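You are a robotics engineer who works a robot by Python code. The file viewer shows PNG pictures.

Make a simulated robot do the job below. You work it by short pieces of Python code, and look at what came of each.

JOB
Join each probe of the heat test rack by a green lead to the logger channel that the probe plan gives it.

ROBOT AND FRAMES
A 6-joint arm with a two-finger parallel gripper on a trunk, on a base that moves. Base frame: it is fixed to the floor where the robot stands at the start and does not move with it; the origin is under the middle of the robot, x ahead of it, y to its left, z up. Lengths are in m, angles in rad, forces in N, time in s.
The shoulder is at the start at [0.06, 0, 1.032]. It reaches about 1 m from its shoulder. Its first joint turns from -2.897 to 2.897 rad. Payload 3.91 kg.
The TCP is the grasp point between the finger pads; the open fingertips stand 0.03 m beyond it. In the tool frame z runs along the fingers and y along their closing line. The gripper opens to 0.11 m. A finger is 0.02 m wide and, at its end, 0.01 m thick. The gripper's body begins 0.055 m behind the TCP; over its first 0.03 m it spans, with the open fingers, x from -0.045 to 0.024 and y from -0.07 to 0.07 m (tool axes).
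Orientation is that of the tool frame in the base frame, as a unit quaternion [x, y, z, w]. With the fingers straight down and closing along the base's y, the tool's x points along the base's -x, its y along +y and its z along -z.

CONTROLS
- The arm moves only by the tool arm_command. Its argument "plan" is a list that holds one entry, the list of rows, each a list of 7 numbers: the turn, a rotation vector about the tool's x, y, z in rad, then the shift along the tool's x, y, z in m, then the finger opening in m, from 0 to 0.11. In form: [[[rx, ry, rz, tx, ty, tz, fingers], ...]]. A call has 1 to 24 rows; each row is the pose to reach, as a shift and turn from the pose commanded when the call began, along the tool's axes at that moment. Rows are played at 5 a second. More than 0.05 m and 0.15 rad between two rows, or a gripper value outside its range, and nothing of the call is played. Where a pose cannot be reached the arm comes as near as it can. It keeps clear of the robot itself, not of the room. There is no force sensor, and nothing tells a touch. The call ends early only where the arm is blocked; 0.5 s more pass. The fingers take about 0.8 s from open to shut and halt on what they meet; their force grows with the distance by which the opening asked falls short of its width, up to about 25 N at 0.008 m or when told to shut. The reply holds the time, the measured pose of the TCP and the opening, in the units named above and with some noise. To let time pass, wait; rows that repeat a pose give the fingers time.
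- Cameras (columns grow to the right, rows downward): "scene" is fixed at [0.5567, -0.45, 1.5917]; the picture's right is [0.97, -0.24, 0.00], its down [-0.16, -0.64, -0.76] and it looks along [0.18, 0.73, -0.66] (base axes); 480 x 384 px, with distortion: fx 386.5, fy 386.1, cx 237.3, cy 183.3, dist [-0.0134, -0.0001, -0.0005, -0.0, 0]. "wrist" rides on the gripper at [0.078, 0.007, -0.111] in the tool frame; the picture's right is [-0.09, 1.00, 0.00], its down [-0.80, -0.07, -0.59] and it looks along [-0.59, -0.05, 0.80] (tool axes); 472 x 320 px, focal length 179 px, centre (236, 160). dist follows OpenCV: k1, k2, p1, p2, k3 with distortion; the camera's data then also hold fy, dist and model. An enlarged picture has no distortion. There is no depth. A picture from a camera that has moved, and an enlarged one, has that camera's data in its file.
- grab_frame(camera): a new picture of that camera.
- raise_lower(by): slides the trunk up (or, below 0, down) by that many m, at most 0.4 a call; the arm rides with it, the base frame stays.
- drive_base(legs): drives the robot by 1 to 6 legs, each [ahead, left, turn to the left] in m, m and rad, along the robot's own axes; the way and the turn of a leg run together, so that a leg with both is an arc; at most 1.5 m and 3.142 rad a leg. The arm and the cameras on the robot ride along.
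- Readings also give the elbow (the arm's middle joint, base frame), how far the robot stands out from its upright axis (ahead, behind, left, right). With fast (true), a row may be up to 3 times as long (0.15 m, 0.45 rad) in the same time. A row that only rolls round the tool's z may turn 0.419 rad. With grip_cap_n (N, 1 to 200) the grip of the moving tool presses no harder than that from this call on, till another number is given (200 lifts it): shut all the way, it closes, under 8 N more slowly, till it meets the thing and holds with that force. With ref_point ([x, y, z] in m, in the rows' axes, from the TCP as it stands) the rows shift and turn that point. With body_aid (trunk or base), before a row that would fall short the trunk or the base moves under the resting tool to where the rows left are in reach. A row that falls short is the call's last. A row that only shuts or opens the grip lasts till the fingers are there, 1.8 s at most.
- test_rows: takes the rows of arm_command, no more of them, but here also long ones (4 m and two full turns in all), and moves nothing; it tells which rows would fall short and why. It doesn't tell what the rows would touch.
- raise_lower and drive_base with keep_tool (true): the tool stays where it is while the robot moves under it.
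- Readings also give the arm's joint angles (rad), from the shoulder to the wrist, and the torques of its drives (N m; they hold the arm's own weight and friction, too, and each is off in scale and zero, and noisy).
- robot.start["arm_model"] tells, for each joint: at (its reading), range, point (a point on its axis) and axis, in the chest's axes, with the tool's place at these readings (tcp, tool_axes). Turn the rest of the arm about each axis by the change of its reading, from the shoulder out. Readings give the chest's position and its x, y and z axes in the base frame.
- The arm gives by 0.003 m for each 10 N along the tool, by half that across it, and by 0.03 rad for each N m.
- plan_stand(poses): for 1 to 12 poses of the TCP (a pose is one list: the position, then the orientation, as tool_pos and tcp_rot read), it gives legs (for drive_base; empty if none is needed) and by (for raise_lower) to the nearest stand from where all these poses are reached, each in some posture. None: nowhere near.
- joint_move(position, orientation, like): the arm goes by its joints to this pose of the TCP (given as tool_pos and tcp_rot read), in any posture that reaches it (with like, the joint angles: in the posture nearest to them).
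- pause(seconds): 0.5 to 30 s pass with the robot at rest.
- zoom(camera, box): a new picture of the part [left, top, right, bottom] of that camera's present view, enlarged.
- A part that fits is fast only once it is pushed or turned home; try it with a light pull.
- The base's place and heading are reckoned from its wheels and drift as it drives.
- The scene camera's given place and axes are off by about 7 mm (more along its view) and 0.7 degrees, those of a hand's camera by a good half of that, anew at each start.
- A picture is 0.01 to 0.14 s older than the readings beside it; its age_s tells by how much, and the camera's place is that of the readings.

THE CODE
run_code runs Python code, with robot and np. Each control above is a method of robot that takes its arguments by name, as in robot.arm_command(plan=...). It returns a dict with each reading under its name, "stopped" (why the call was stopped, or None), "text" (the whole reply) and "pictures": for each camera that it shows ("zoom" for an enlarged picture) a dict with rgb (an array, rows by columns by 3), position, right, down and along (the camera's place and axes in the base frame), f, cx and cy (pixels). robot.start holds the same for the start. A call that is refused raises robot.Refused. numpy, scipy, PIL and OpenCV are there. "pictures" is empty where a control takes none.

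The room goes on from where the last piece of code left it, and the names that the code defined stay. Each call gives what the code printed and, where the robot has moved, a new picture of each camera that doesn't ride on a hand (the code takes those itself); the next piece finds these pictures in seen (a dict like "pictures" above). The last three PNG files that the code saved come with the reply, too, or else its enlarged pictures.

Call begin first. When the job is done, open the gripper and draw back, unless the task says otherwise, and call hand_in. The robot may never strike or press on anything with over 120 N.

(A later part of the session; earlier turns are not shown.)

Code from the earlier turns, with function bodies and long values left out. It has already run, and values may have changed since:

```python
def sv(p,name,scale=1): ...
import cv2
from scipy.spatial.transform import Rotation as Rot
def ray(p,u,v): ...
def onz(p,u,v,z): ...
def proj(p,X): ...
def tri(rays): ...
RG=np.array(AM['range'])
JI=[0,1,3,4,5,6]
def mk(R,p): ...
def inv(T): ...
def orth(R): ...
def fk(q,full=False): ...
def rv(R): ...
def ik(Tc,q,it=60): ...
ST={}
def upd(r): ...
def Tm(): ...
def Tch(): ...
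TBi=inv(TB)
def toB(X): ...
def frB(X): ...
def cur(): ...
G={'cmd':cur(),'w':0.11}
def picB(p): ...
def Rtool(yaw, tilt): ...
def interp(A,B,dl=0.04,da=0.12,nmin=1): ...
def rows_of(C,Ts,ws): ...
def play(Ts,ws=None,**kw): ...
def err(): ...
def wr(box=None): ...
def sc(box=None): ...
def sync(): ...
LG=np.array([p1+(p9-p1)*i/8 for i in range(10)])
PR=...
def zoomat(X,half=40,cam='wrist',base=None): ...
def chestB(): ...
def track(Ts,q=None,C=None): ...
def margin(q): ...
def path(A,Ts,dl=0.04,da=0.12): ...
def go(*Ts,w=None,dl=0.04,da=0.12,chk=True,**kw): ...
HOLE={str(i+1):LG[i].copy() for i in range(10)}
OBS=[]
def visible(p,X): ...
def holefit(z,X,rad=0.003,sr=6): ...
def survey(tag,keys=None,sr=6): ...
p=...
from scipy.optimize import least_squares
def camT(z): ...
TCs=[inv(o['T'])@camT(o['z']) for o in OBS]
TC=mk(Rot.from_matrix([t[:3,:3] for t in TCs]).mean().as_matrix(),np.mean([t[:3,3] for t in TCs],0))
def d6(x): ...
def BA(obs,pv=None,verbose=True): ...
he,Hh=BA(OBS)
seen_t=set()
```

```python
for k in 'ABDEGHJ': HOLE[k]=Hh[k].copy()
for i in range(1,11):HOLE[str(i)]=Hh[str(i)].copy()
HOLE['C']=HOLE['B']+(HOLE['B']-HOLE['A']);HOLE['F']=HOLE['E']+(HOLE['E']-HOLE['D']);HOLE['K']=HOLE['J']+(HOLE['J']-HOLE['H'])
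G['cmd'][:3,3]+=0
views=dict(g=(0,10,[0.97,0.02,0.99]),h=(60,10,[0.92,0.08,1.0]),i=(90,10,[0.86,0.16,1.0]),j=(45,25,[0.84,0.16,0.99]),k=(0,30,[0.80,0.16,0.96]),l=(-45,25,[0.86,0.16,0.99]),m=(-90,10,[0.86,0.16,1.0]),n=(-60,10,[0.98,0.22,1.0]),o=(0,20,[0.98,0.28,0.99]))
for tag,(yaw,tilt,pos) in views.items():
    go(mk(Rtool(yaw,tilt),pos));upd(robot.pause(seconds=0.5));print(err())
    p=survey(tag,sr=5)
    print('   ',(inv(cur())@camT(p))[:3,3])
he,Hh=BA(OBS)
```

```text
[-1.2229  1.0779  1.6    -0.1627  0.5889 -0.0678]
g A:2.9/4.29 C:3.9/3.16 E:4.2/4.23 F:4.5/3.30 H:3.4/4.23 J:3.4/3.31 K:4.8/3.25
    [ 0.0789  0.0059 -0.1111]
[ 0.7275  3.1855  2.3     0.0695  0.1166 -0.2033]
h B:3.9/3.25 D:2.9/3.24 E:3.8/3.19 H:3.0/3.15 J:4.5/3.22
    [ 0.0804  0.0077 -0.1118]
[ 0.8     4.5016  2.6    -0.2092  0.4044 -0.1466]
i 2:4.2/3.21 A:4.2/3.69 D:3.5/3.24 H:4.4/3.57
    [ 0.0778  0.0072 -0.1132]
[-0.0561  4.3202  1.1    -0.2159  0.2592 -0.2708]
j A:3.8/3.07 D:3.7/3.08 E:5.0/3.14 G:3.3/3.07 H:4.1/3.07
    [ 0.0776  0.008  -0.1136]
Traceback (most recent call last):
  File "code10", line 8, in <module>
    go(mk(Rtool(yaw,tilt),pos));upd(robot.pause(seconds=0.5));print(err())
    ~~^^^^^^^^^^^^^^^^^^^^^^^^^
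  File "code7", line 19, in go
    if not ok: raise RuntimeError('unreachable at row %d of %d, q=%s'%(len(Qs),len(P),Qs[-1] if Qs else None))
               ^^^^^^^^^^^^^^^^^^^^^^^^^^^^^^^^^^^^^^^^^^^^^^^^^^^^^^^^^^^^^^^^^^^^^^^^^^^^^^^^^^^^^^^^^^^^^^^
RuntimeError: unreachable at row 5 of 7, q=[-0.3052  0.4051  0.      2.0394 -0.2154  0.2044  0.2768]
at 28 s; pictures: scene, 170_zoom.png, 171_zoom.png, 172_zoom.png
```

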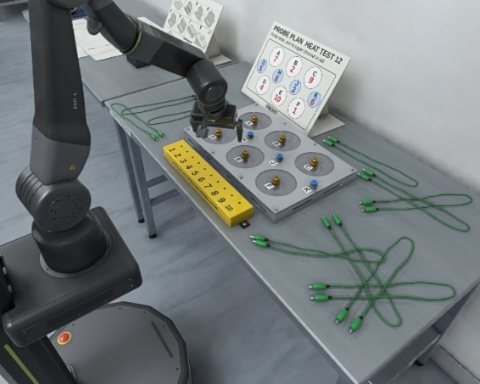

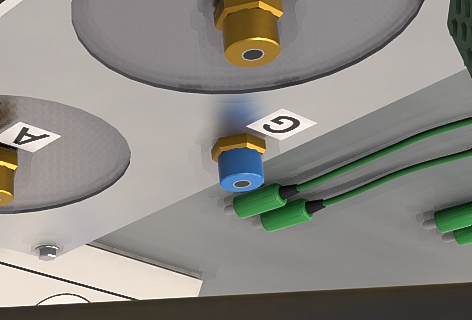

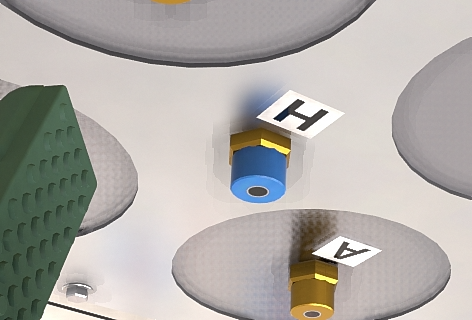

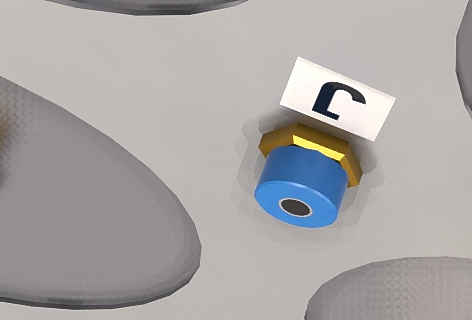

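```python
views=dict(k=(0,10,[0.84,0.16,0.97]),l=(-45,15,[0.86,0.16,0.99]),m=(-90,10,[0.86,0.16,1.0]),n=(-60,10,[0.98,0.22,1.0]),o=(0,20,[0.98,0.28,0.99]))
CMDS={}
for tag,(yaw,tilt,pos) in views.items():
    go(mk(Rtool(yaw,tilt),pos));upd(robot.pause(seconds=0.5));print(err())
    p=survey(tag,sr=5);CMDS[tag]=G['cmd'].copy()
    print('   ',(inv(cur())@camT(p))[:3,3])
he,Hh=BA(OBS)
def alt(fn):
    out=[]
    for o in OBS:
        C=fn(o);z=dict(o['z']);z['position']=C[:3,3];z['right'],z['down'],z['along']=C[:3,:3].T
        out.append(dict(o,z=z))
    return out
TCn=TC.copy();TCn[:3,3]=[0.078,0.007,-0.111]
print('--- tool');_=BA(alt(lambda o:o['T']@TCn))
sv(p,'a.png')
```

```text
[-0.782   4.3753  2.5     0.0116  0.2097 -0.1658]
k D:2.9/3.57 E:3.3/3.10 G:2.7/3.76 H:2.6/3.25
    [ 0.0781  0.0078 -0.1117]
[ 0.9183  4.2447  2.1     0.083   0.276  -0.3458]
l 5:4.1/3.85 6:3.9/3.64 7:3.9/3.58 8:3.9/3.59 9:4.0/3.60 10:4.1/3.65 A:3.3/4.70 E:2.6/3.28 F:2.6/3.23 H:2.6/3.97 J:2.3/3.28
    [ 0.0781  0.0063 -0.112 ]
[ 1.475   2.8663  3.7    -0.0374  0.5487 -0.1357]
m 4:2.2/3.93 5:2.0/3.58 6:1.8/3.42 8:1.7/3.29 9:1.8/3.25 10:1.9/3.26 B:1.9/4.78 C:0.4/3.91 E:1.2/3.65 F:0.5/3.38 J:0.8/3.75
    [ 0.0776  0.0061 -0.1103]
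[ 4.0588  3.1076 -0.1    -0.2256  0.4853 -0.217 ]
n 6:4.0/4.34 7:4.0/4.19 8:4.0/4.12 9:4.1/4.04 10:4.1/3.93 A:2.4/4.29 B:1.5/3.32 E:2.4/3.45 H:2.0/3.36 J:2.1/3.25
    [ 0.0797  0.0061 -0.112 ]
[ 0.6577  3.4268  1.8    -0.0244  0.6019 -0.3117]
o A:3.6/3.22 G:4.5/3.63 H:4.7/3.21
    [ 0.0787  0.0073 -0.112 ]
he [-0.0979  0.1222 -0.3729] [ -1.3772  -3.5445 -10.3455] rms 0.5605348771063382
a 4 [0.7806 0.5825] [0.701 0.08 ] 
b 15 [-0.1478 -0.0842] [0.1905 0.2983] 
c 11 [-0.1274  0.1313] [0.2664 0.1153] 
d 10 [-0.9842  0.4501] [0.2351 0.344 ] 
e 2 [0.191  0.6532] [0.0305 0.2968] 
f 1 [-0.1953 -1.4922] [0. 0.] 
g 7 [0.8121 0.3145] [0.2103 0.2178] 
h 5 [0.2106 0.4528] [0.1138 0.4664] 
i 4 [ 0.9467 -1.0658] [0.1306 0.4289] 
j 5 [-0.1176 -0.7245] [0.1195 0.208 ] 
k 4 [0.2866 0.0311] [0.3245 0.1557] 
l 11 [ 0.1381 -0.5078] [0.1392 0.1621] 
m 11 [-0.383  -0.4009] [0.2878 0.2841] 
n 10 [0.1987 0.7647] [0.1659 0.2065] 
o 3 [-0.0188 -0.7345] [0.0321 0.1862] 
1 [0.7999 0.3292 0.8645]
10 [0.8015 0.0059 0.8633]
2 [0.8004 0.2937 0.864 ]
3 [0.8003 0.2576 0.8639]
4 [0.8006 0.2211 0.8652]
5 [0.8007 0.1854 0.865 ]
6 [0.8009 0.1496 0.8639]
7 [0.8009 0.1138 0.8637]
8 [0.8012 0.0778 0.8637]
9 [0.8013 0.0419 0.8634]
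A [1.0885 0.3204 0.8816]
B [1.0891 0.1685 0.8809]
C [1.0899 0.0165 0.8809]
D [0.937  0.3203 0.8814]
E [0.9373 0.1678 0.8817]
F [0.9382 0.0156 0.881 ]
G [1.0115 0.3955 0.8824]
H [1.0132 0.2442 0.8816]
J [1.0135 0.0922 0.8812]
K [ 1.0152 -0.0602  0.8801]
--- tool
he [-0.3717  0.041  -0.3941] [-1.1634 -6.8553 -9.1278] rms 0.39338135828376475
a 4 [-0.9785  0.5385] [0.2137 0.1414] 
b 15 [-0.123   0.1951] [0.1336 0.2285] 
c 11 [ 0.1637 -0.3376] [0.2953 0.1283] 
d 10 [ 0.2383 -0.1249] [0.2656 0.0804] 
e 2 [-0.4004 -1.4497] [0.2433 0.3162] 
f 1 [ 0.5948 -0.8895] [0. 0.] 
g 7 [0.0589 0.3149] [0.1981 0.1939] 
h 5 [-0.1792 -0.2516] [0.2251 0.3116] 
i 4 [ 0.1954 -0.0277] [0.2602 0.0697] 
j 5 [0.4566 0.0363] [0.3856 0.0746] 
k 4 [-0.2929  0.8952] [0.106  0.0925] 
l 11 [ 0.1409 -0.1187] [0.1279 0.1137] 
m 11 [-0.2436 -0.277 ] [0.1901 0.1711] 
n 10 [0.1187 0.4197] [0.2337 0.0883] 
o 3 [ 0.0348 -0.3394] [0.3629 0.1385] 
1 [0.8007 0.3273 0.8628]
10 [0.8022 0.0052 0.8602]
2 [0.8012 0.2926 0.8604]
3 [0.8011 0.2564 0.8615]
4 [0.8014 0.2207 0.8603]
5 [0.8015 0.1848 0.8604]
6 [0.8017 0.1489 0.8597]
7 [0.8018 0.1129 0.8597]
8 [0.8019 0.077  0.86  ]
9 [0.8021 0.0411 0.8601]
A [1.0894 0.3195 0.879 ]
B [1.0901 0.1684 0.8792]
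C [1.0909 0.0161 0.879 ]
D [0.9379 0.3197 0.8784]
E [0.9382 0.1675 0.8787]
F [0.9386 0.0157 0.8793]
G [1.0131 0.3958 0.8789]
H [1.0139 0.2437 0.8787]
J [1.0141 0.0922 0.8793]
K [ 1.0131 -0.059   0.8807]
at 41 s; pictures: scene, a.png
```

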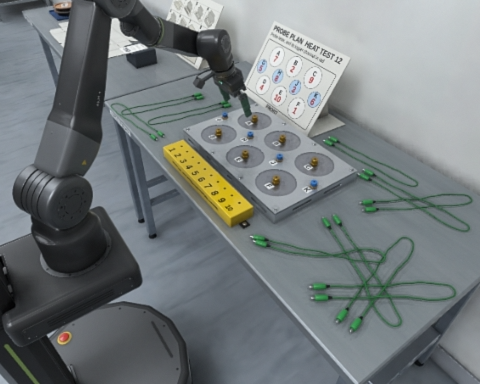

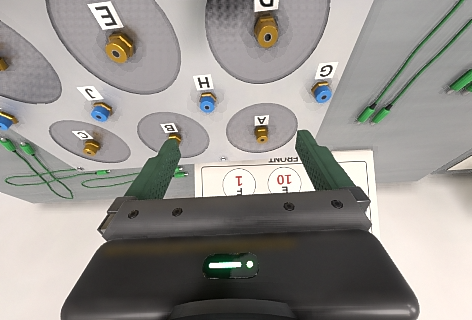

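```python
def grip(w,n=1,**kw):
    return play([G['cmd']]*n,[w]*n,**kw)
def rot180(a): return np.ascontiguousarray(a[::-1,::-1])
def tile(ims,name,cols=2,scale=1,labels=None):
    ims=[i['rgb'] if isinstance(i,dict) else i for i in ims]
    h=max(i.shape[0] for i in ims);w=max(i.shape[1] for i in ims);rows=(len(ims)+cols-1)//cols
    A=np.zeros((rows*h,cols*w,3),np.uint8)
    for k,i in enumerate(ims):
        A[k//cols*h:k//cols*h+i.shape[0],k%cols*w:k%cols*w+i.shape[1]]=i
        if labels: cv2.putText(A,str(labels[k]),(k%cols*w+5,k//cols*h+18),0,0.6,(255,0,0),2)
    sv({'rgb':A},name,scale)
go(mk(Rtool(0,0),[0.80,0.15,1.10]))
F={}
F['l']=wr([130,115,210,169]);F['r']=wr([270,110,350,164]);print(ST['width'])
grip(0.03);upd(robot.pause(seconds=0.5));F['m']=wr([196,110,276,164]);print(ST['width'])
grip(0.0);upd(robot.pause(seconds=0.5));F['c']=wr([196,110,276,164]);print(ST['width'])
tile([F['l'],F['r'],F['m'],F['c']],'a.png',scale=1.5)
sv(wr(),'b.png',2)
s=sc();X=cur()[:3,3]+[0,0,0.06]
sv(zoomat(X,half=70,cam='scene'),'c.png',2)
```

```text
0.11
0.0298
0.0001
at 46 s; pictures: scene, a.png, b.png, c.png
```

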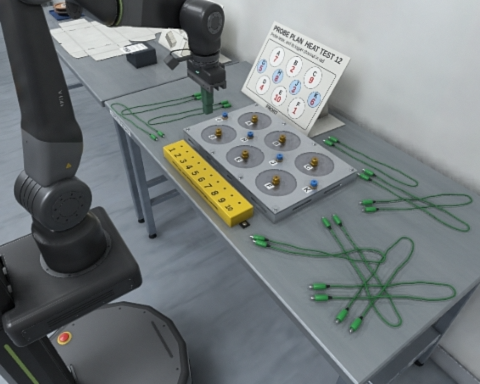

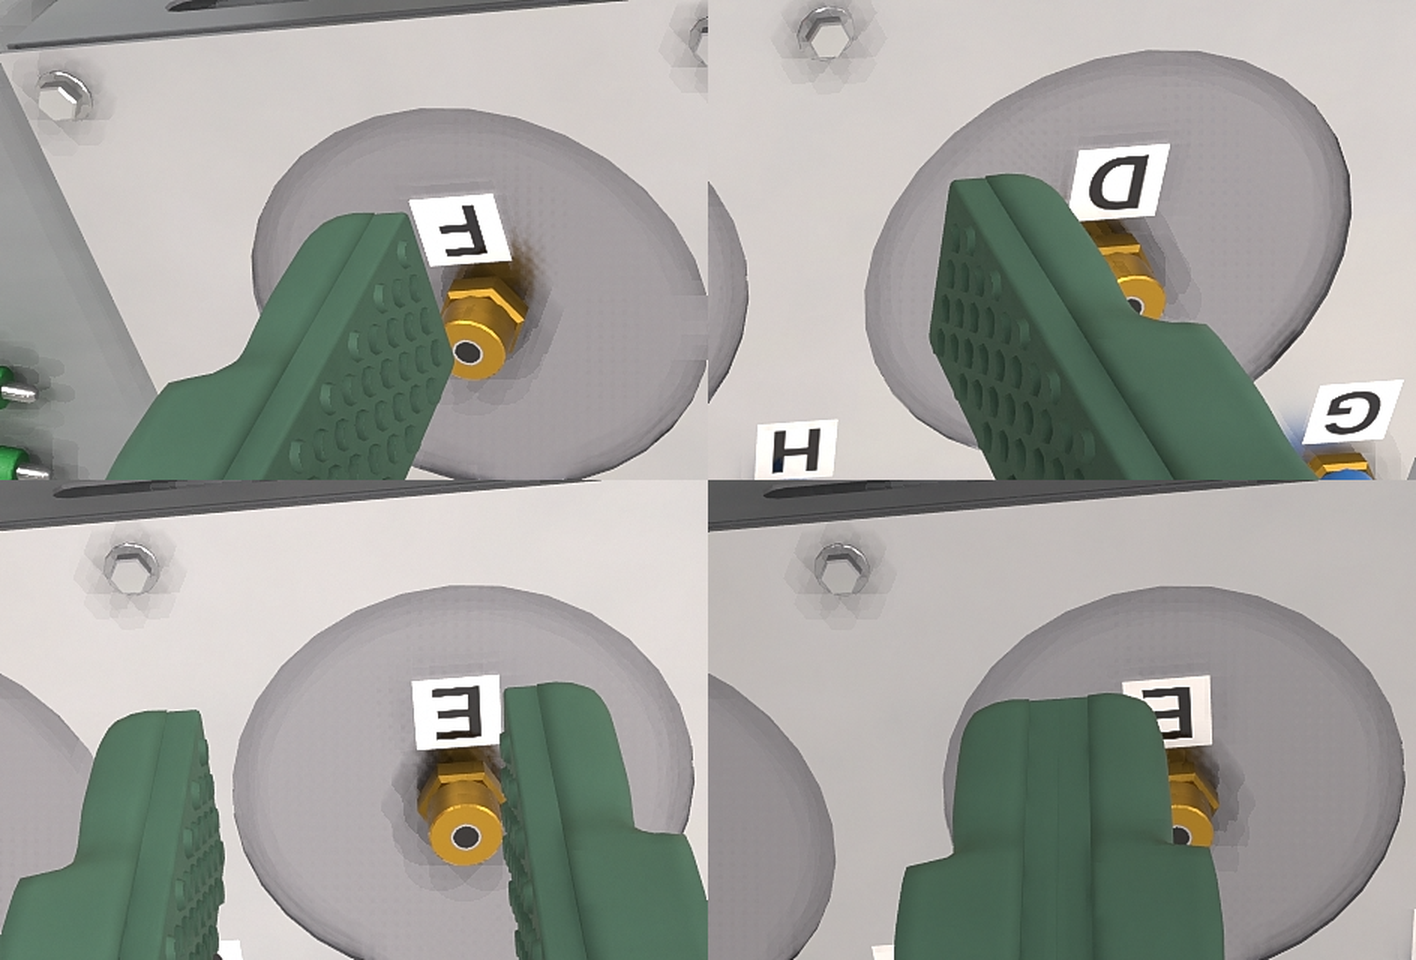

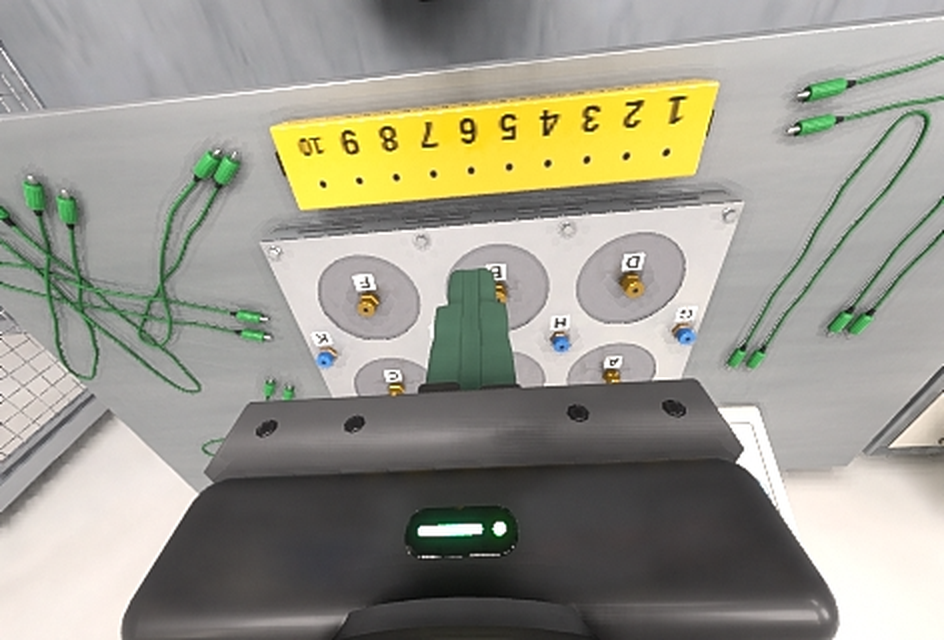

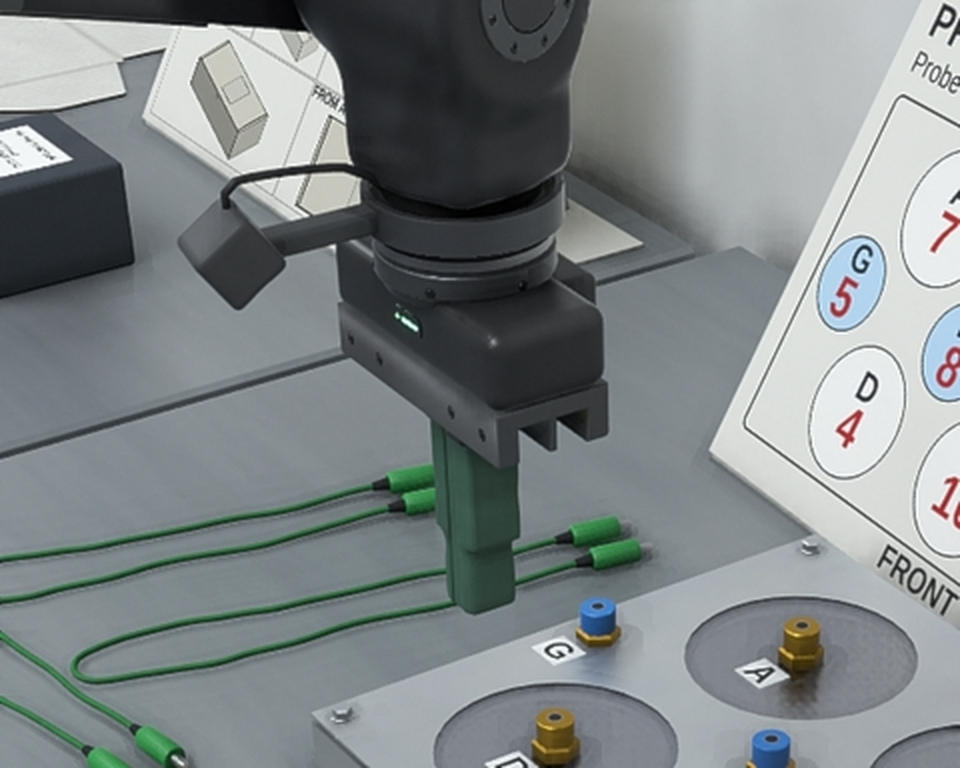

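```python
FOB=[(F['l'],(407/1.5,213/1.5),(0.0097,-0.0553,0.0297)),(F['r'],((950-708)/1.5,181/1.5),(0.0097,0.0553,0.0297)),
(F['l'],(452/1.5,362/1.5),(-0.0097,-0.0553,0.0297)),(F['r'],((930-708)/1.5,342/1.5),(-0.0097,0.0553,0.0297)),
(F['m'],(198/1.5,230/1.5),(0.0097,-0.0152,0.0297)),(F['m'],(506/1.5,208/1.5),(0.0097,0.0152,0.0297)),(F['c'],(350/1.5,219/1.5),(0.0097,0,0.0297))]
GRID=dict(A=(1,2),B=(1,0),C=(1,-2),D=(-1,2),E=(-1,0),F=(-1,-2),G=(0,3),H=(0,1),J=(0,-1),K=(0,-3))
def layout(x):
    # x: rack u,v,z,yaw,pu,pv,dzblue, logger u,v,z,yaw,pitch
    out={}
    c,s=np.cos(x[3]),np.sin(x[3])
    for k,(a,b) in GRID.items():
        a*=x[4];b*=x[5];out[k]=np.array([x[0]+c*a-s*b,x[1]+s*a+c*b,x[2]+(x[6] if k in'GHJK' else 0)])
    c,s=np.cos(x[10]),np.sin(x[10])
    for i in range(1,11):
        b=(5.5-i)*x[11];out[str(i)]=np.array([x[7]-s*b,x[8]+c*b,x[9]])
    return out
def BA2(obs,wt=0.5,fs=0.01):
    tags=sorted({o['tag'] for o in obs});nt=len(tags)
    base=[]
    for o in obs:
        C=camT(o['z']);C[:3,3]=(1-wt)*C[:3,3]+wt*(o['T']@TCn)[:3,3];base.append(C)
    def res(x):
        D=d6(x[:6]);L=layout(x[7:19]);r=[];V=x[19:].reshape(nt,6);Vs=[d6(v) for v in V];sf=1+x[6]
        for o,C in zip(obs,base):
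            C=C@D@Vs[tags.index(o['tag'])];Y=C[:3,:3].T@(L[o['k']]-C[:3,3]);z=o['z']
            r+=[(Y[0]-Y[2]*(o['uv'][0]-z['cx'])/z['f']/sf)/0.00008,(Y[1]-Y[2]*(o['uv'][1]-z['cy'])/z['f']/sf)/0.00008]
        C=TCn@D
        for z,uv,X in FOB:
            Y=C[:3,:3].T@(np.array(X)-C[:3,3])
            r+=[(Y[0]-Y[2]*(uv[0]-z['cx'])/z['f']/sf)/0.0003,(Y[1]-Y[2]*(uv[1]-z['cy'])/z['f']/sf)/0.0003]
        r+=list(x[:3]/0.007)+list(x[3:6]/0.006)+[x[6]/fs]+list((V/np.array([.002]*3+[.001]*3)).ravel())
        return np.array(r)
    x0=np.r_[np.zeros(7),1.013,0.168,0.88,0,0.076,0.076,0,0.801,0.167,0.863,0,0.036,np.zeros(6*nt)]
    s=least_squares(res,x0,loss='soft_l1',f_scale=2.0,x_scale=0.001)
    x=s.x;n=2*len(obs)
    print('cost',s.cost,'he',np.degrees(x[:3]),x[3:6]*1000,'f',x[6],'rms mm',np.sqrt((s.fun[:n]**2).mean())*0.08);print(' lay',x[7:19]);print(' fing',s.fun[n:n+14]*0.3)
    V=x[19:].reshape(nt,6);print(' view rms',np.degrees(V[:,:3].std(0)),V[:,3:].std(0)*1000)
    return x
for wt in(0,0.5,1): xb=BA2(OBS,wt)
```

```text
cost 23.369042829428665 he [-0.26    0.1149 -0.4362] [-0.8553 -6.1414 -8.5003] f -1.1123141220587989e-05 rms mm 0.018032147624534704
 lay [1.0136 0.1686 0.879  0.0058 0.0759 0.0759 0.     0.801  0.1674 0.8605 0.0058 0.0359]
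 fing [-0.103  -0.0194  0.0566 -0.1114  0.3368  0.2176 -0.1607 -0.0919  0.5568 -0.0317 -0.7186  0.0496  0.0499  0.0142]
 view rms [0.0512 0.028  0.0385] [0.4776 0.7291 0.6235]
cost 19.455199733559226 he [-0.2595  0.1248 -0.4476] [-0.8813 -6.1429 -8.5442] f -6.450793078469949e-05 rms mm 0.017867773609659594
 lay [1.014  0.1686 0.8789 0.0061 0.0758 0.0758 0.     0.8016 0.1674 0.8604 0.0061 0.0359]
 fing [-0.0873 -0.0228  0.0388 -0.0876  0.3464  0.2106 -0.1831 -0.0739  0.5637 -0.0254 -0.7213  0.0634  0.0523  0.0243]
 view rms [0.0489 0.0265 0.0383] [0.3191 0.5111 0.4843]
cost 22.091070417750423 he [-0.2591  0.1344 -0.4591] [-0.905  -6.1465 -8.5621] f -0.00011838374434683032 rms mm 0.018090683346852262
 lay [1.0144 0.1687 0.8788 0.0064 0.0757 0.0757 0.     0.8022 0.1673 0.8604 0.0064 0.0358]
 fing [-0.0816 -0.0267  0.0286 -0.0657  0.3468  0.2054 -0.1982 -0.0553  0.5667 -0.0202 -0.7228  0.0757  0.0533  0.033 ]
 view rms [0.0479 0.0261 0.0381] [0.4664 0.5496 0.6558]
at 46 s; pictures: none, as the robot has not moved
```

```python
xb=BA2(OBS,0.5,1e-5)
HE=d6(xb[:6]);TCAM=TCn@HE;LAY=xb[7:19].copy();LAY[[4,5]]=0.076;LAY[11]=0.036
HOLE=layout(LAY)
def setcam(p,C):
    p=dict(p);p['position']=C[:3,3].copy();p['right'],p['down'],p['along']=C[:3,:3].T.copy();return p
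def wr(box=None):
    p=picB(robot.grab_frame(camera='wrist')['pictures']['wrist'] if box is None else robot.zoom(camera='wrist',box=[float(b) for b in box])['pictures']['zoom'])
    C=camT(p);C[:3,3]=0.5*C[:3,3]+0.5*(cur()@TCn)[:3,3]
    return setcam(p,C@HE)
SE=np.eye(4)
def sc(box=None):
    p=picB(robot.grab_frame(camera='scene')['pictures']['scene'] if box is None else robot.zoom(camera='scene',box=[float(b) for b in box])['pictures']['zoom'])
    return setcam(p,camT(p)@SE)
go(mk(Rtool(0,-20),[0.82,-0.27,1.03]),w=0.11)
WA=wr();sv(WA,'a.png',2)
s=sc();SO=[];ims=[]
for k,X in HOLE.items():
    z=zoomat(X,cam='scene',base=s);b=holefit(z,X,sr=5.5)
    print(k,b,proj(z,X)[0])
    if b is not None: SO.append((k,z,b[1]))
sv(z,'b.png')
```

```text
cost 19.460854863165608 he [-0.2598  0.1249 -0.4477] [-0.8816 -6.1438 -8.5558] f -1.7526876357617395e-08 rms mm 0.017846570903002863
 lay [1.014  0.1686 0.8789 0.0061 0.0758 0.0758 0.     0.8016 0.1674 0.8604 0.0061 0.0359]
 fing [-0.0872 -0.0228  0.0383 -0.0874  0.3463  0.2104 -0.1835 -0.074   0.5637 -0.0254 -0.7215  0.0635  0.0522  0.0244]
 view rms [0.049  0.0266 0.0383] [0.3199 0.5116 0.4842]
A (np.float64(1.800233378357183), array([230.8   , 190.9333]), np.float64(0.003196201690851131)) [239.951  191.8447]
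B (np.float64(1.6091396679692849), array([231.1833, 190.4833]), np.float64(0.003305158469602594)) [239.7975 192.4355]
C None [239.8263 192.3094]
D (np.float64(1.5073611725416414), array([232. , 190.5]), np.float64(0.003186098402052447)) [239.8811 192.3266]
E (np.float64(1.4512995831057438), array([231.625 , 188.9306]), np.float64(0.0032383453811823423)) [239.5283 191.8121]
F (np.float64(1.402969585506323), array([231.8587, 187.4674]), np.float64(0.0033492752856463365)) [239.4995 191.8845]
G (np.float64(1.730745636965743), array([231.05, 191.15]), np.float64(0.0030881274252713645)) [239.7286 192.2564]
H (np.float64(1.604487927888327), array([231.08, 189.96]), np.float64(0.0032895723806594785)) [239.5788 191.8585]
J (np.float64(1.4427437273029682), array([231.5522, 188.8806]), np.float64(0.003129500904778636)) [239.5191 191.7067]
K None [239.5781 192.1385]
1 (np.float64(1.6422492635913555), array([231.4062, 189.8438]), np.float64(0.0032498707074878905)) [240.3386 191.5739]
2 (np.float64(1.5043293491015717), array([231.6866, 190.0896]), np.float64(0.0032057983714276423)) [239.9742 191.9111]
3 (np.float64(1.5729252524270476), array([231.0141, 189.9155]), np.float64(0.003332714698158434)) [239.8191 191.9466]
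4 (np.float64(1.5033967067833311), array([231.7342, 189.3924]), np.float64(0.003247983518742142)) [240.1525 191.9927]
5 (np.float64(1.4345196858859275), array([231.475, 189.65 ]), np.float64(0.0031856549663926734)) [239.6154 192.2884]
6 (np.float64(1.423812179254069), array([231.6742, 189.1348]), np.float64(0.0032742474209041606)) [239.827  192.0865]
7 (np.float64(1.365965488695335), array([232.3085, 188.7234]), np.float64(0.0033035493485669056)) [240.2397 191.7059]
8 (np.float64(1.338091428729912), array([231.82, 188.24]), np.float64(0.003344151760768707)) [239.5683 191.6597]
9 (np.float64(1.3790460327759493), array([232.1376, 188.3303]), np.float64(0.003380511659303714)) [240.1734 192.2057]
10 (np.float64(1.3018556155666514), array([232.4035, 187.7719]), np.float64(0.003301496388077517)) [239.9609 191.8547]
at 50 s; pictures: scene, a.png, b.png
```

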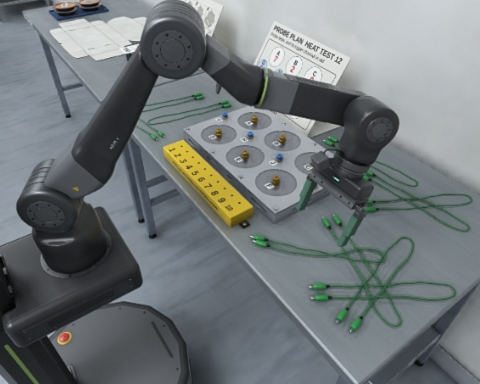

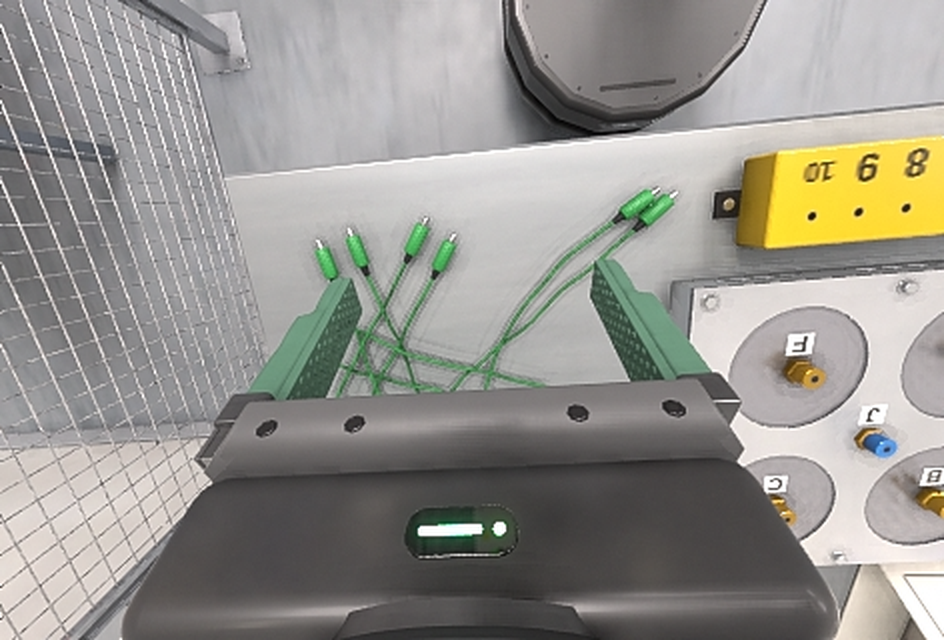

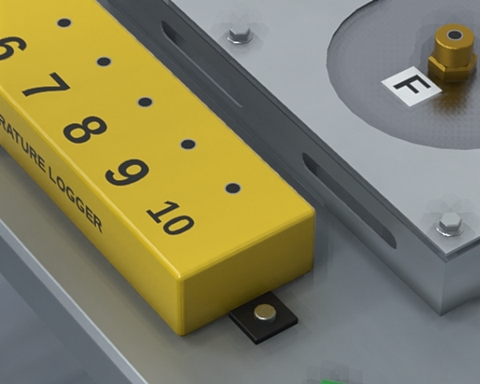

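```python
def pnp(obs,sig_r=0.02,sig_t=0.02,sig=0.0001):
    # obs: (X,z,uv); returns correction D (camera frame)
    Cs=[camT(z) for X,z,uv in obs]
    def res(x):
        D=d6(x);r=[]
        for (X,z,uv),C in zip(obs,Cs):
            C=C@D;Y=C[:3,:3].T@(X-C[:3,3])
            r+=[(Y[0]-Y[2]*(uv[0]-z['cx'])/z['f'])/sig,(Y[1]-Y[2]*(uv[1]-z['cy'])/z['f'])/sig]
        return np.r_[r,x[:3]/sig_r,x[3:]/sig_t]
    s=least_squares(res,np.zeros(6),loss='soft_l1',f_scale=2,x_scale=0.001)
    return s.x,s.fun[:-6]*sig*1000
x,r_=pnp([(HOLE[k],z,uv) for k,z,uv in SO]);print(np.degrees(x[:3]),x[3:]*1000,r_.std())
SE=d6(x)
S1=sc();print(S1['position'])
print('fence foot',onz(WA,215/2,40/2,0),onz(WA,240/2,200/2,0),onz(WA,110/2,155/2,0))
PZ=[wr([290,80,370,134]),wr([175,100,255,154])]
tile(PZ,'a.png',cols=1,scale=2)
SZ=[sc([235,210,315,274]),sc([290,262,370,326])]
tile(SZ,'b.png',cols=1,scale=2)
```

```text
[0.2493 0.2476 0.0749] [-1.0594  6.4888  1.2281] 0.12355613165668503
[ 0.3634 -0.6172  1.586 ]
fence foot [ 0.2477 -0.9805  0.    ] [ 0.6736 -1.0231  0.    ] [ 0.5109 -1.3954  0.    ]
at 50 s; pictures: a.png, b.png
```

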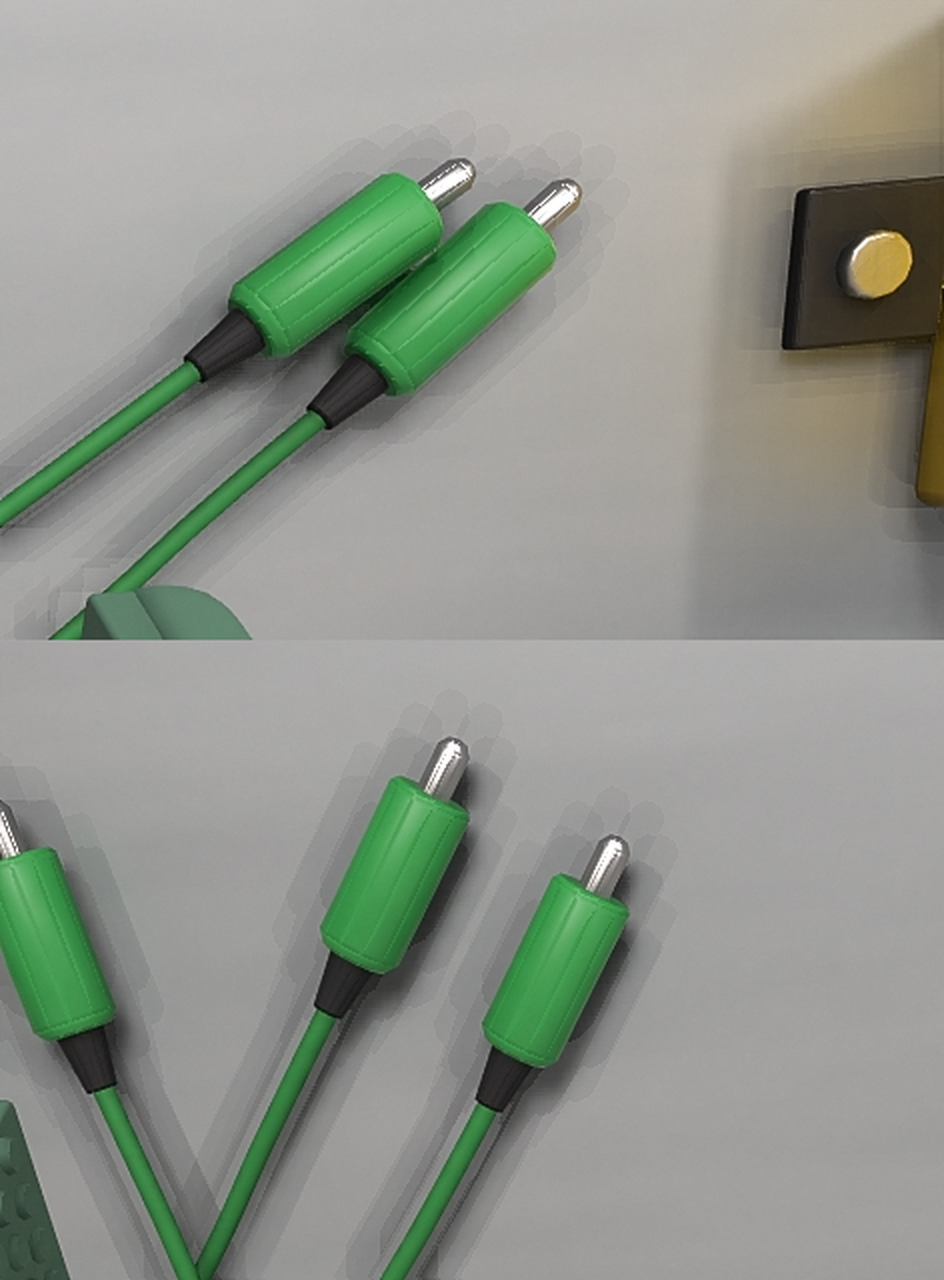

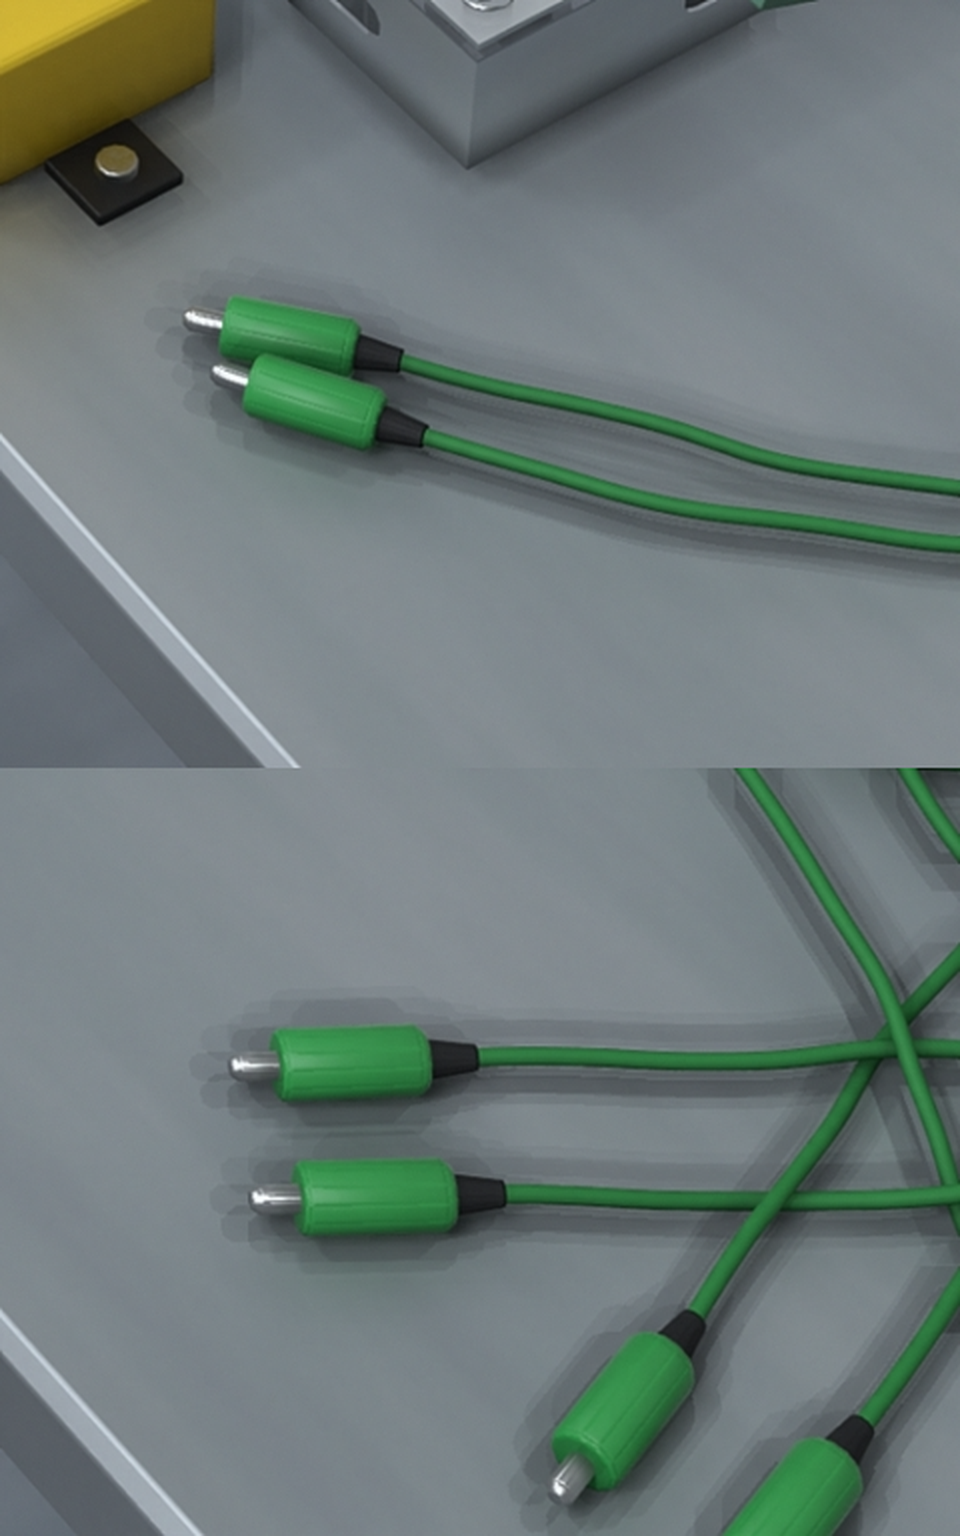

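```python
def t2(p,a,q,b): return tri([ray(p,a[0]/2-.25,a[1]/2-.25),ray(q,b[0]/2-.25,b[1]/2-.25)])
for nm,(w1,s1),(w2,s2),W,S in [('P3a',((456,98),(248,431)),((323,373),(506,426)),PZ[1],SZ[1]),('P3b',((616,196),(229,298)),((489,467),(479,290)),PZ[1],SZ[1]),
   ('P1a',((473,163),(211,371)),((192,370),(426,437)),PZ[0],SZ[0]),('P1b',((578,183),(183,317)),((317,418),(402,361)),PZ[0],SZ[0])]:
    a,e=t2(W,w1,S,s1);b,e2=t2(W,w2,S,s2);print(nm,a,b,np.linalg.norm(a-b),np.array(e)*1000,np.array(e2)*1000,np.degrees(np.arctan2(*(a-b)[[1,0]])))
d=np.dot(a-PZ[1]['position'],PZ[1]['along'])
a=onz(SZ[1],350/2,258/2,0.8335);b=onz(SZ[1],350/2,333/2,0.8335)
X=(a+b)/2;d=np.dot(X-SZ[1]['position'],SZ[1]['along']);s=d/SZ[1]['f']/2*1000
print('mm/px',s,'dia',75*s,'pin dia',28*s)
for u in(229,277,432,479):print(onz(SZ[1],u/2,295/2,0.8335))
print('rack corner',onz(SZ[0],469/2,166/2,0.826))
```

```text
P3a [ 0.7764 -0.3117  0.829 ] [ 0.8171 -0.3382  0.8288] 0.048579924241367554 [0.3711 0.3711] [0.2377 0.2377] 146.86663282179276
P3b [ 0.7931 -0.2882  0.8295] [ 0.8346 -0.3134  0.828 ] 0.048596009620163215 [0.3481 0.3481] [0.0195 0.0195] 148.7825376309775
P1a [ 0.7687 -0.1034  0.8286] [ 0.7952 -0.144   0.8289] 0.04848396208711268 [0.5583 0.5583] [0.6078 0.6078] 123.20852552117756
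P1b [ 0.7728 -0.0877  0.8285] [ 0.8039 -0.1247  0.829 ] 0.048429420752146665 [0.6249 0.6249] [0.6589 0.6589] 130.03356601548924
mm/px 0.19136887197760583 dia 14.352665398320436 pin dia 5.358328415372963
[ 0.791  -0.2894  0.8335]
[ 0.7986 -0.2946  0.8335]
[ 0.823  -0.3115  0.8335]
[ 0.8304 -0.3166  0.8335]
rack corner [ 0.8535 -0.0856  0.826 ]
at 50 s; pictures: none, as the robot has not moved
```

```python
ZT=0.8217;ZP=0.8287
def ortho(pics,u0,u1,v0,v1,z,res=0.001,grid=0.1):
    # picture: up = +u, left = +v
    us=np.arange(u1,u0,-res);vs=np.arange(v1,v0,-res)
    U,V=np.meshgrid(us,vs,indexing='ij');X=np.stack([U.ravel(),V.ravel(),np.full(U.size,z)],1)
    out=np.zeros(U.shape+(3,),np.uint8)
    for p in pics:
        uv=proj(p,X).reshape(U.shape+(2,)).astype(np.float32);h,w=p['rgb'].shape[:2]
        m=(uv[...,0]>=0)&(uv[...,0]<=w-1)&(uv[...,1]>=0)&(uv[...,1]<=h-1)&(((X-p['position'])@p['along']).reshape(U.shape)>0)
        im=cv2.remap(p['rgb'],uv[...,0],uv[...,1],cv2.INTER_LINEAR);out[m]=im[m]
    if grid:
        for u in np.arange(np.ceil(u0/grid)*grid,u1,grid):
            y=int(round((u1-u)/res));cv2.putText(out,'%.2f'%u,(2,y-2),0,0.4,(255,255,0),1)
            for v in np.arange(np.ceil(v0/grid)*grid,v1,grid):
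                x=int(round((v1-v)/res));cv2.drawMarker(out,(x,y),(255,0,0),0,7,1)
        for v in np.arange(np.ceil(v0/grid)*grid,v1,grid):
            cv2.putText(out,'%.2f'%v,(int(round((v1-v)/res))-14,out.shape[0]-4),0,0.4,(255,255,0),1)
    return out
def mosaic(name='map.png',z=ZT+0.004,box=(0.66,1.42,-0.56,0.86),res=0.001):
    pics=[sc()]+[sc([x,y,x+160,y+128]) for x,y in[(90,60),(200,60),(320,100),(140,140),(230,150),(320,150),(230,240),(320,240)]]
    im=ortho(pics,*box,z,res);sv({'rgb':im},name);return pics
go(mk(Rtool(0,0),[0.75,-0.1,1.15]),mk(Rtool(20,0),[0.74,0.45,1.2]))
_=mosaic()
```

```text
at 55 s; pictures: scene, map.png
```

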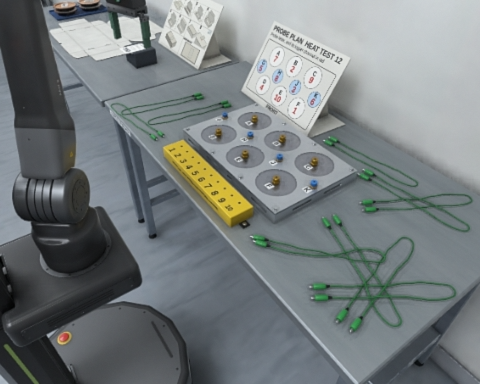

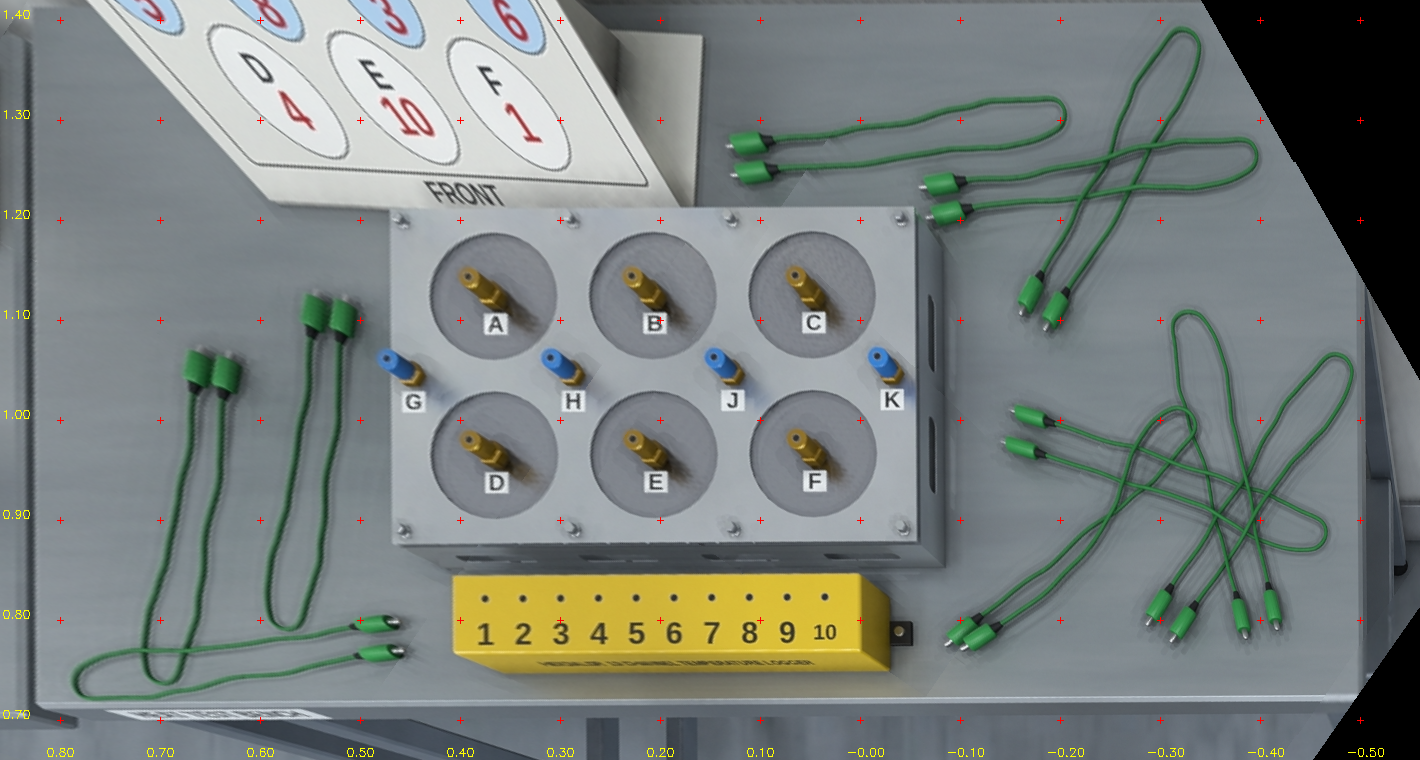

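```python
def boxpts(x0,x1,y0,y1,z0,z1,st=0.012):
    g=[np.linspace(a,b,max(2,int(np.ceil((b-a)/st))+1)) for a,b in((x0,x1),(y0,y1),(z0,z1))]
    P=np.stack(np.meshgrid(*g,indexing='ij'),-1).reshape(-1,3)
    on=(np.isclose(P,[x0,y0,z0])|np.isclose(P,[x1,y1,z1])).any(1);return P[on]
def corners(x0,x1,y0,y1,z0,z1): return np.array([[x,y,z] for x in(x0,x1) for y in(y0,y1) for z in(z0,z1)])
CAMB=(TCn[:3,:3]@boxpts(-.022,.022,-.017,.017,-.034,0.002).T).T+TCn[:3,3]
HAND=np.vstack([boxpts(-.025,.025,-.07,.07,-.105,-.055),boxpts(-.046,-.025,-.03,.03,-.125,-.07),CAMB])
def spheres(q,C):
    T,P,A=fk(q,True);T=C@T;P=P@C[:3,:3].T+C[:3,3];A=A@C[:3,:3].T
    S=[]
    for s in np.linspace(0.125,0.205,4):S.append(np.r_[T[:3,3]-s*T[:3,2],0.046])
    W=T[:3,3]-0.205*T[:3,2]
    S.append(np.r_[W-0.01*A[4],0.05])
    W2=W+0.065*A[4];S.append(np.r_[W2,0.05])
    E=P[3]-A[3]*np.dot(P[3]-P[2],A[3])
    for s in np.linspace(0.1,1,8):S.append(np.r_[W2+(E-W2)*s,0.045+0.015*s])
    S.append(np.r_[P[2],0.07])
    for s in np.linspace(0,0.9,7):S.append(np.r_[P[1]+(P[2]-P[1])*s,0.07])
    return T,np.array(S)
def overlay(p,q=None):
    T,S=spheres(ST['joint angles'] if q is None else q,chestB());im=p['rgb'].copy()
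    for uv in proj(p,HAND@T[:3,:3].T+T[:3,3]):cv2.circle(im,tuple(int(a) for a in uv),0,(255,0,0),-1)
    for s in S:
        d=np.dot(s[:3]-p['position'],p['along']);cv2.circle(im,tuple(int(a) for a in proj(p,s[:3])[0]),int(s[3]*p['f']/d),(255,255,0),1)
    return im
go(mk(Rtool(0,0),[0.78,0.1,1.15]),mk(Rtool(-30,0),[0.80,-0.1,1.05]))
z=sc([130,20,400,236]);sv({'rgb':overlay(z)},'a.png',2)
z=sc([0,100,240,384]);sv(z,'b.png',2);ZZ=z
print(chestB(),ST['joint angles'])
```

```text
[[ 1.      0.0024  0.0008  0.3253]
 [-0.0024  1.     -0.0004  0.1025]
 [-0.0008  0.0004  1.      1.0313]
 [ 0.      0.      0.      1.    ]] [0.297, 0.449, 0.0, 1.52, -0.005, 1.178, 0.229]
at 59 s; pictures: scene, a.png, b.png
```

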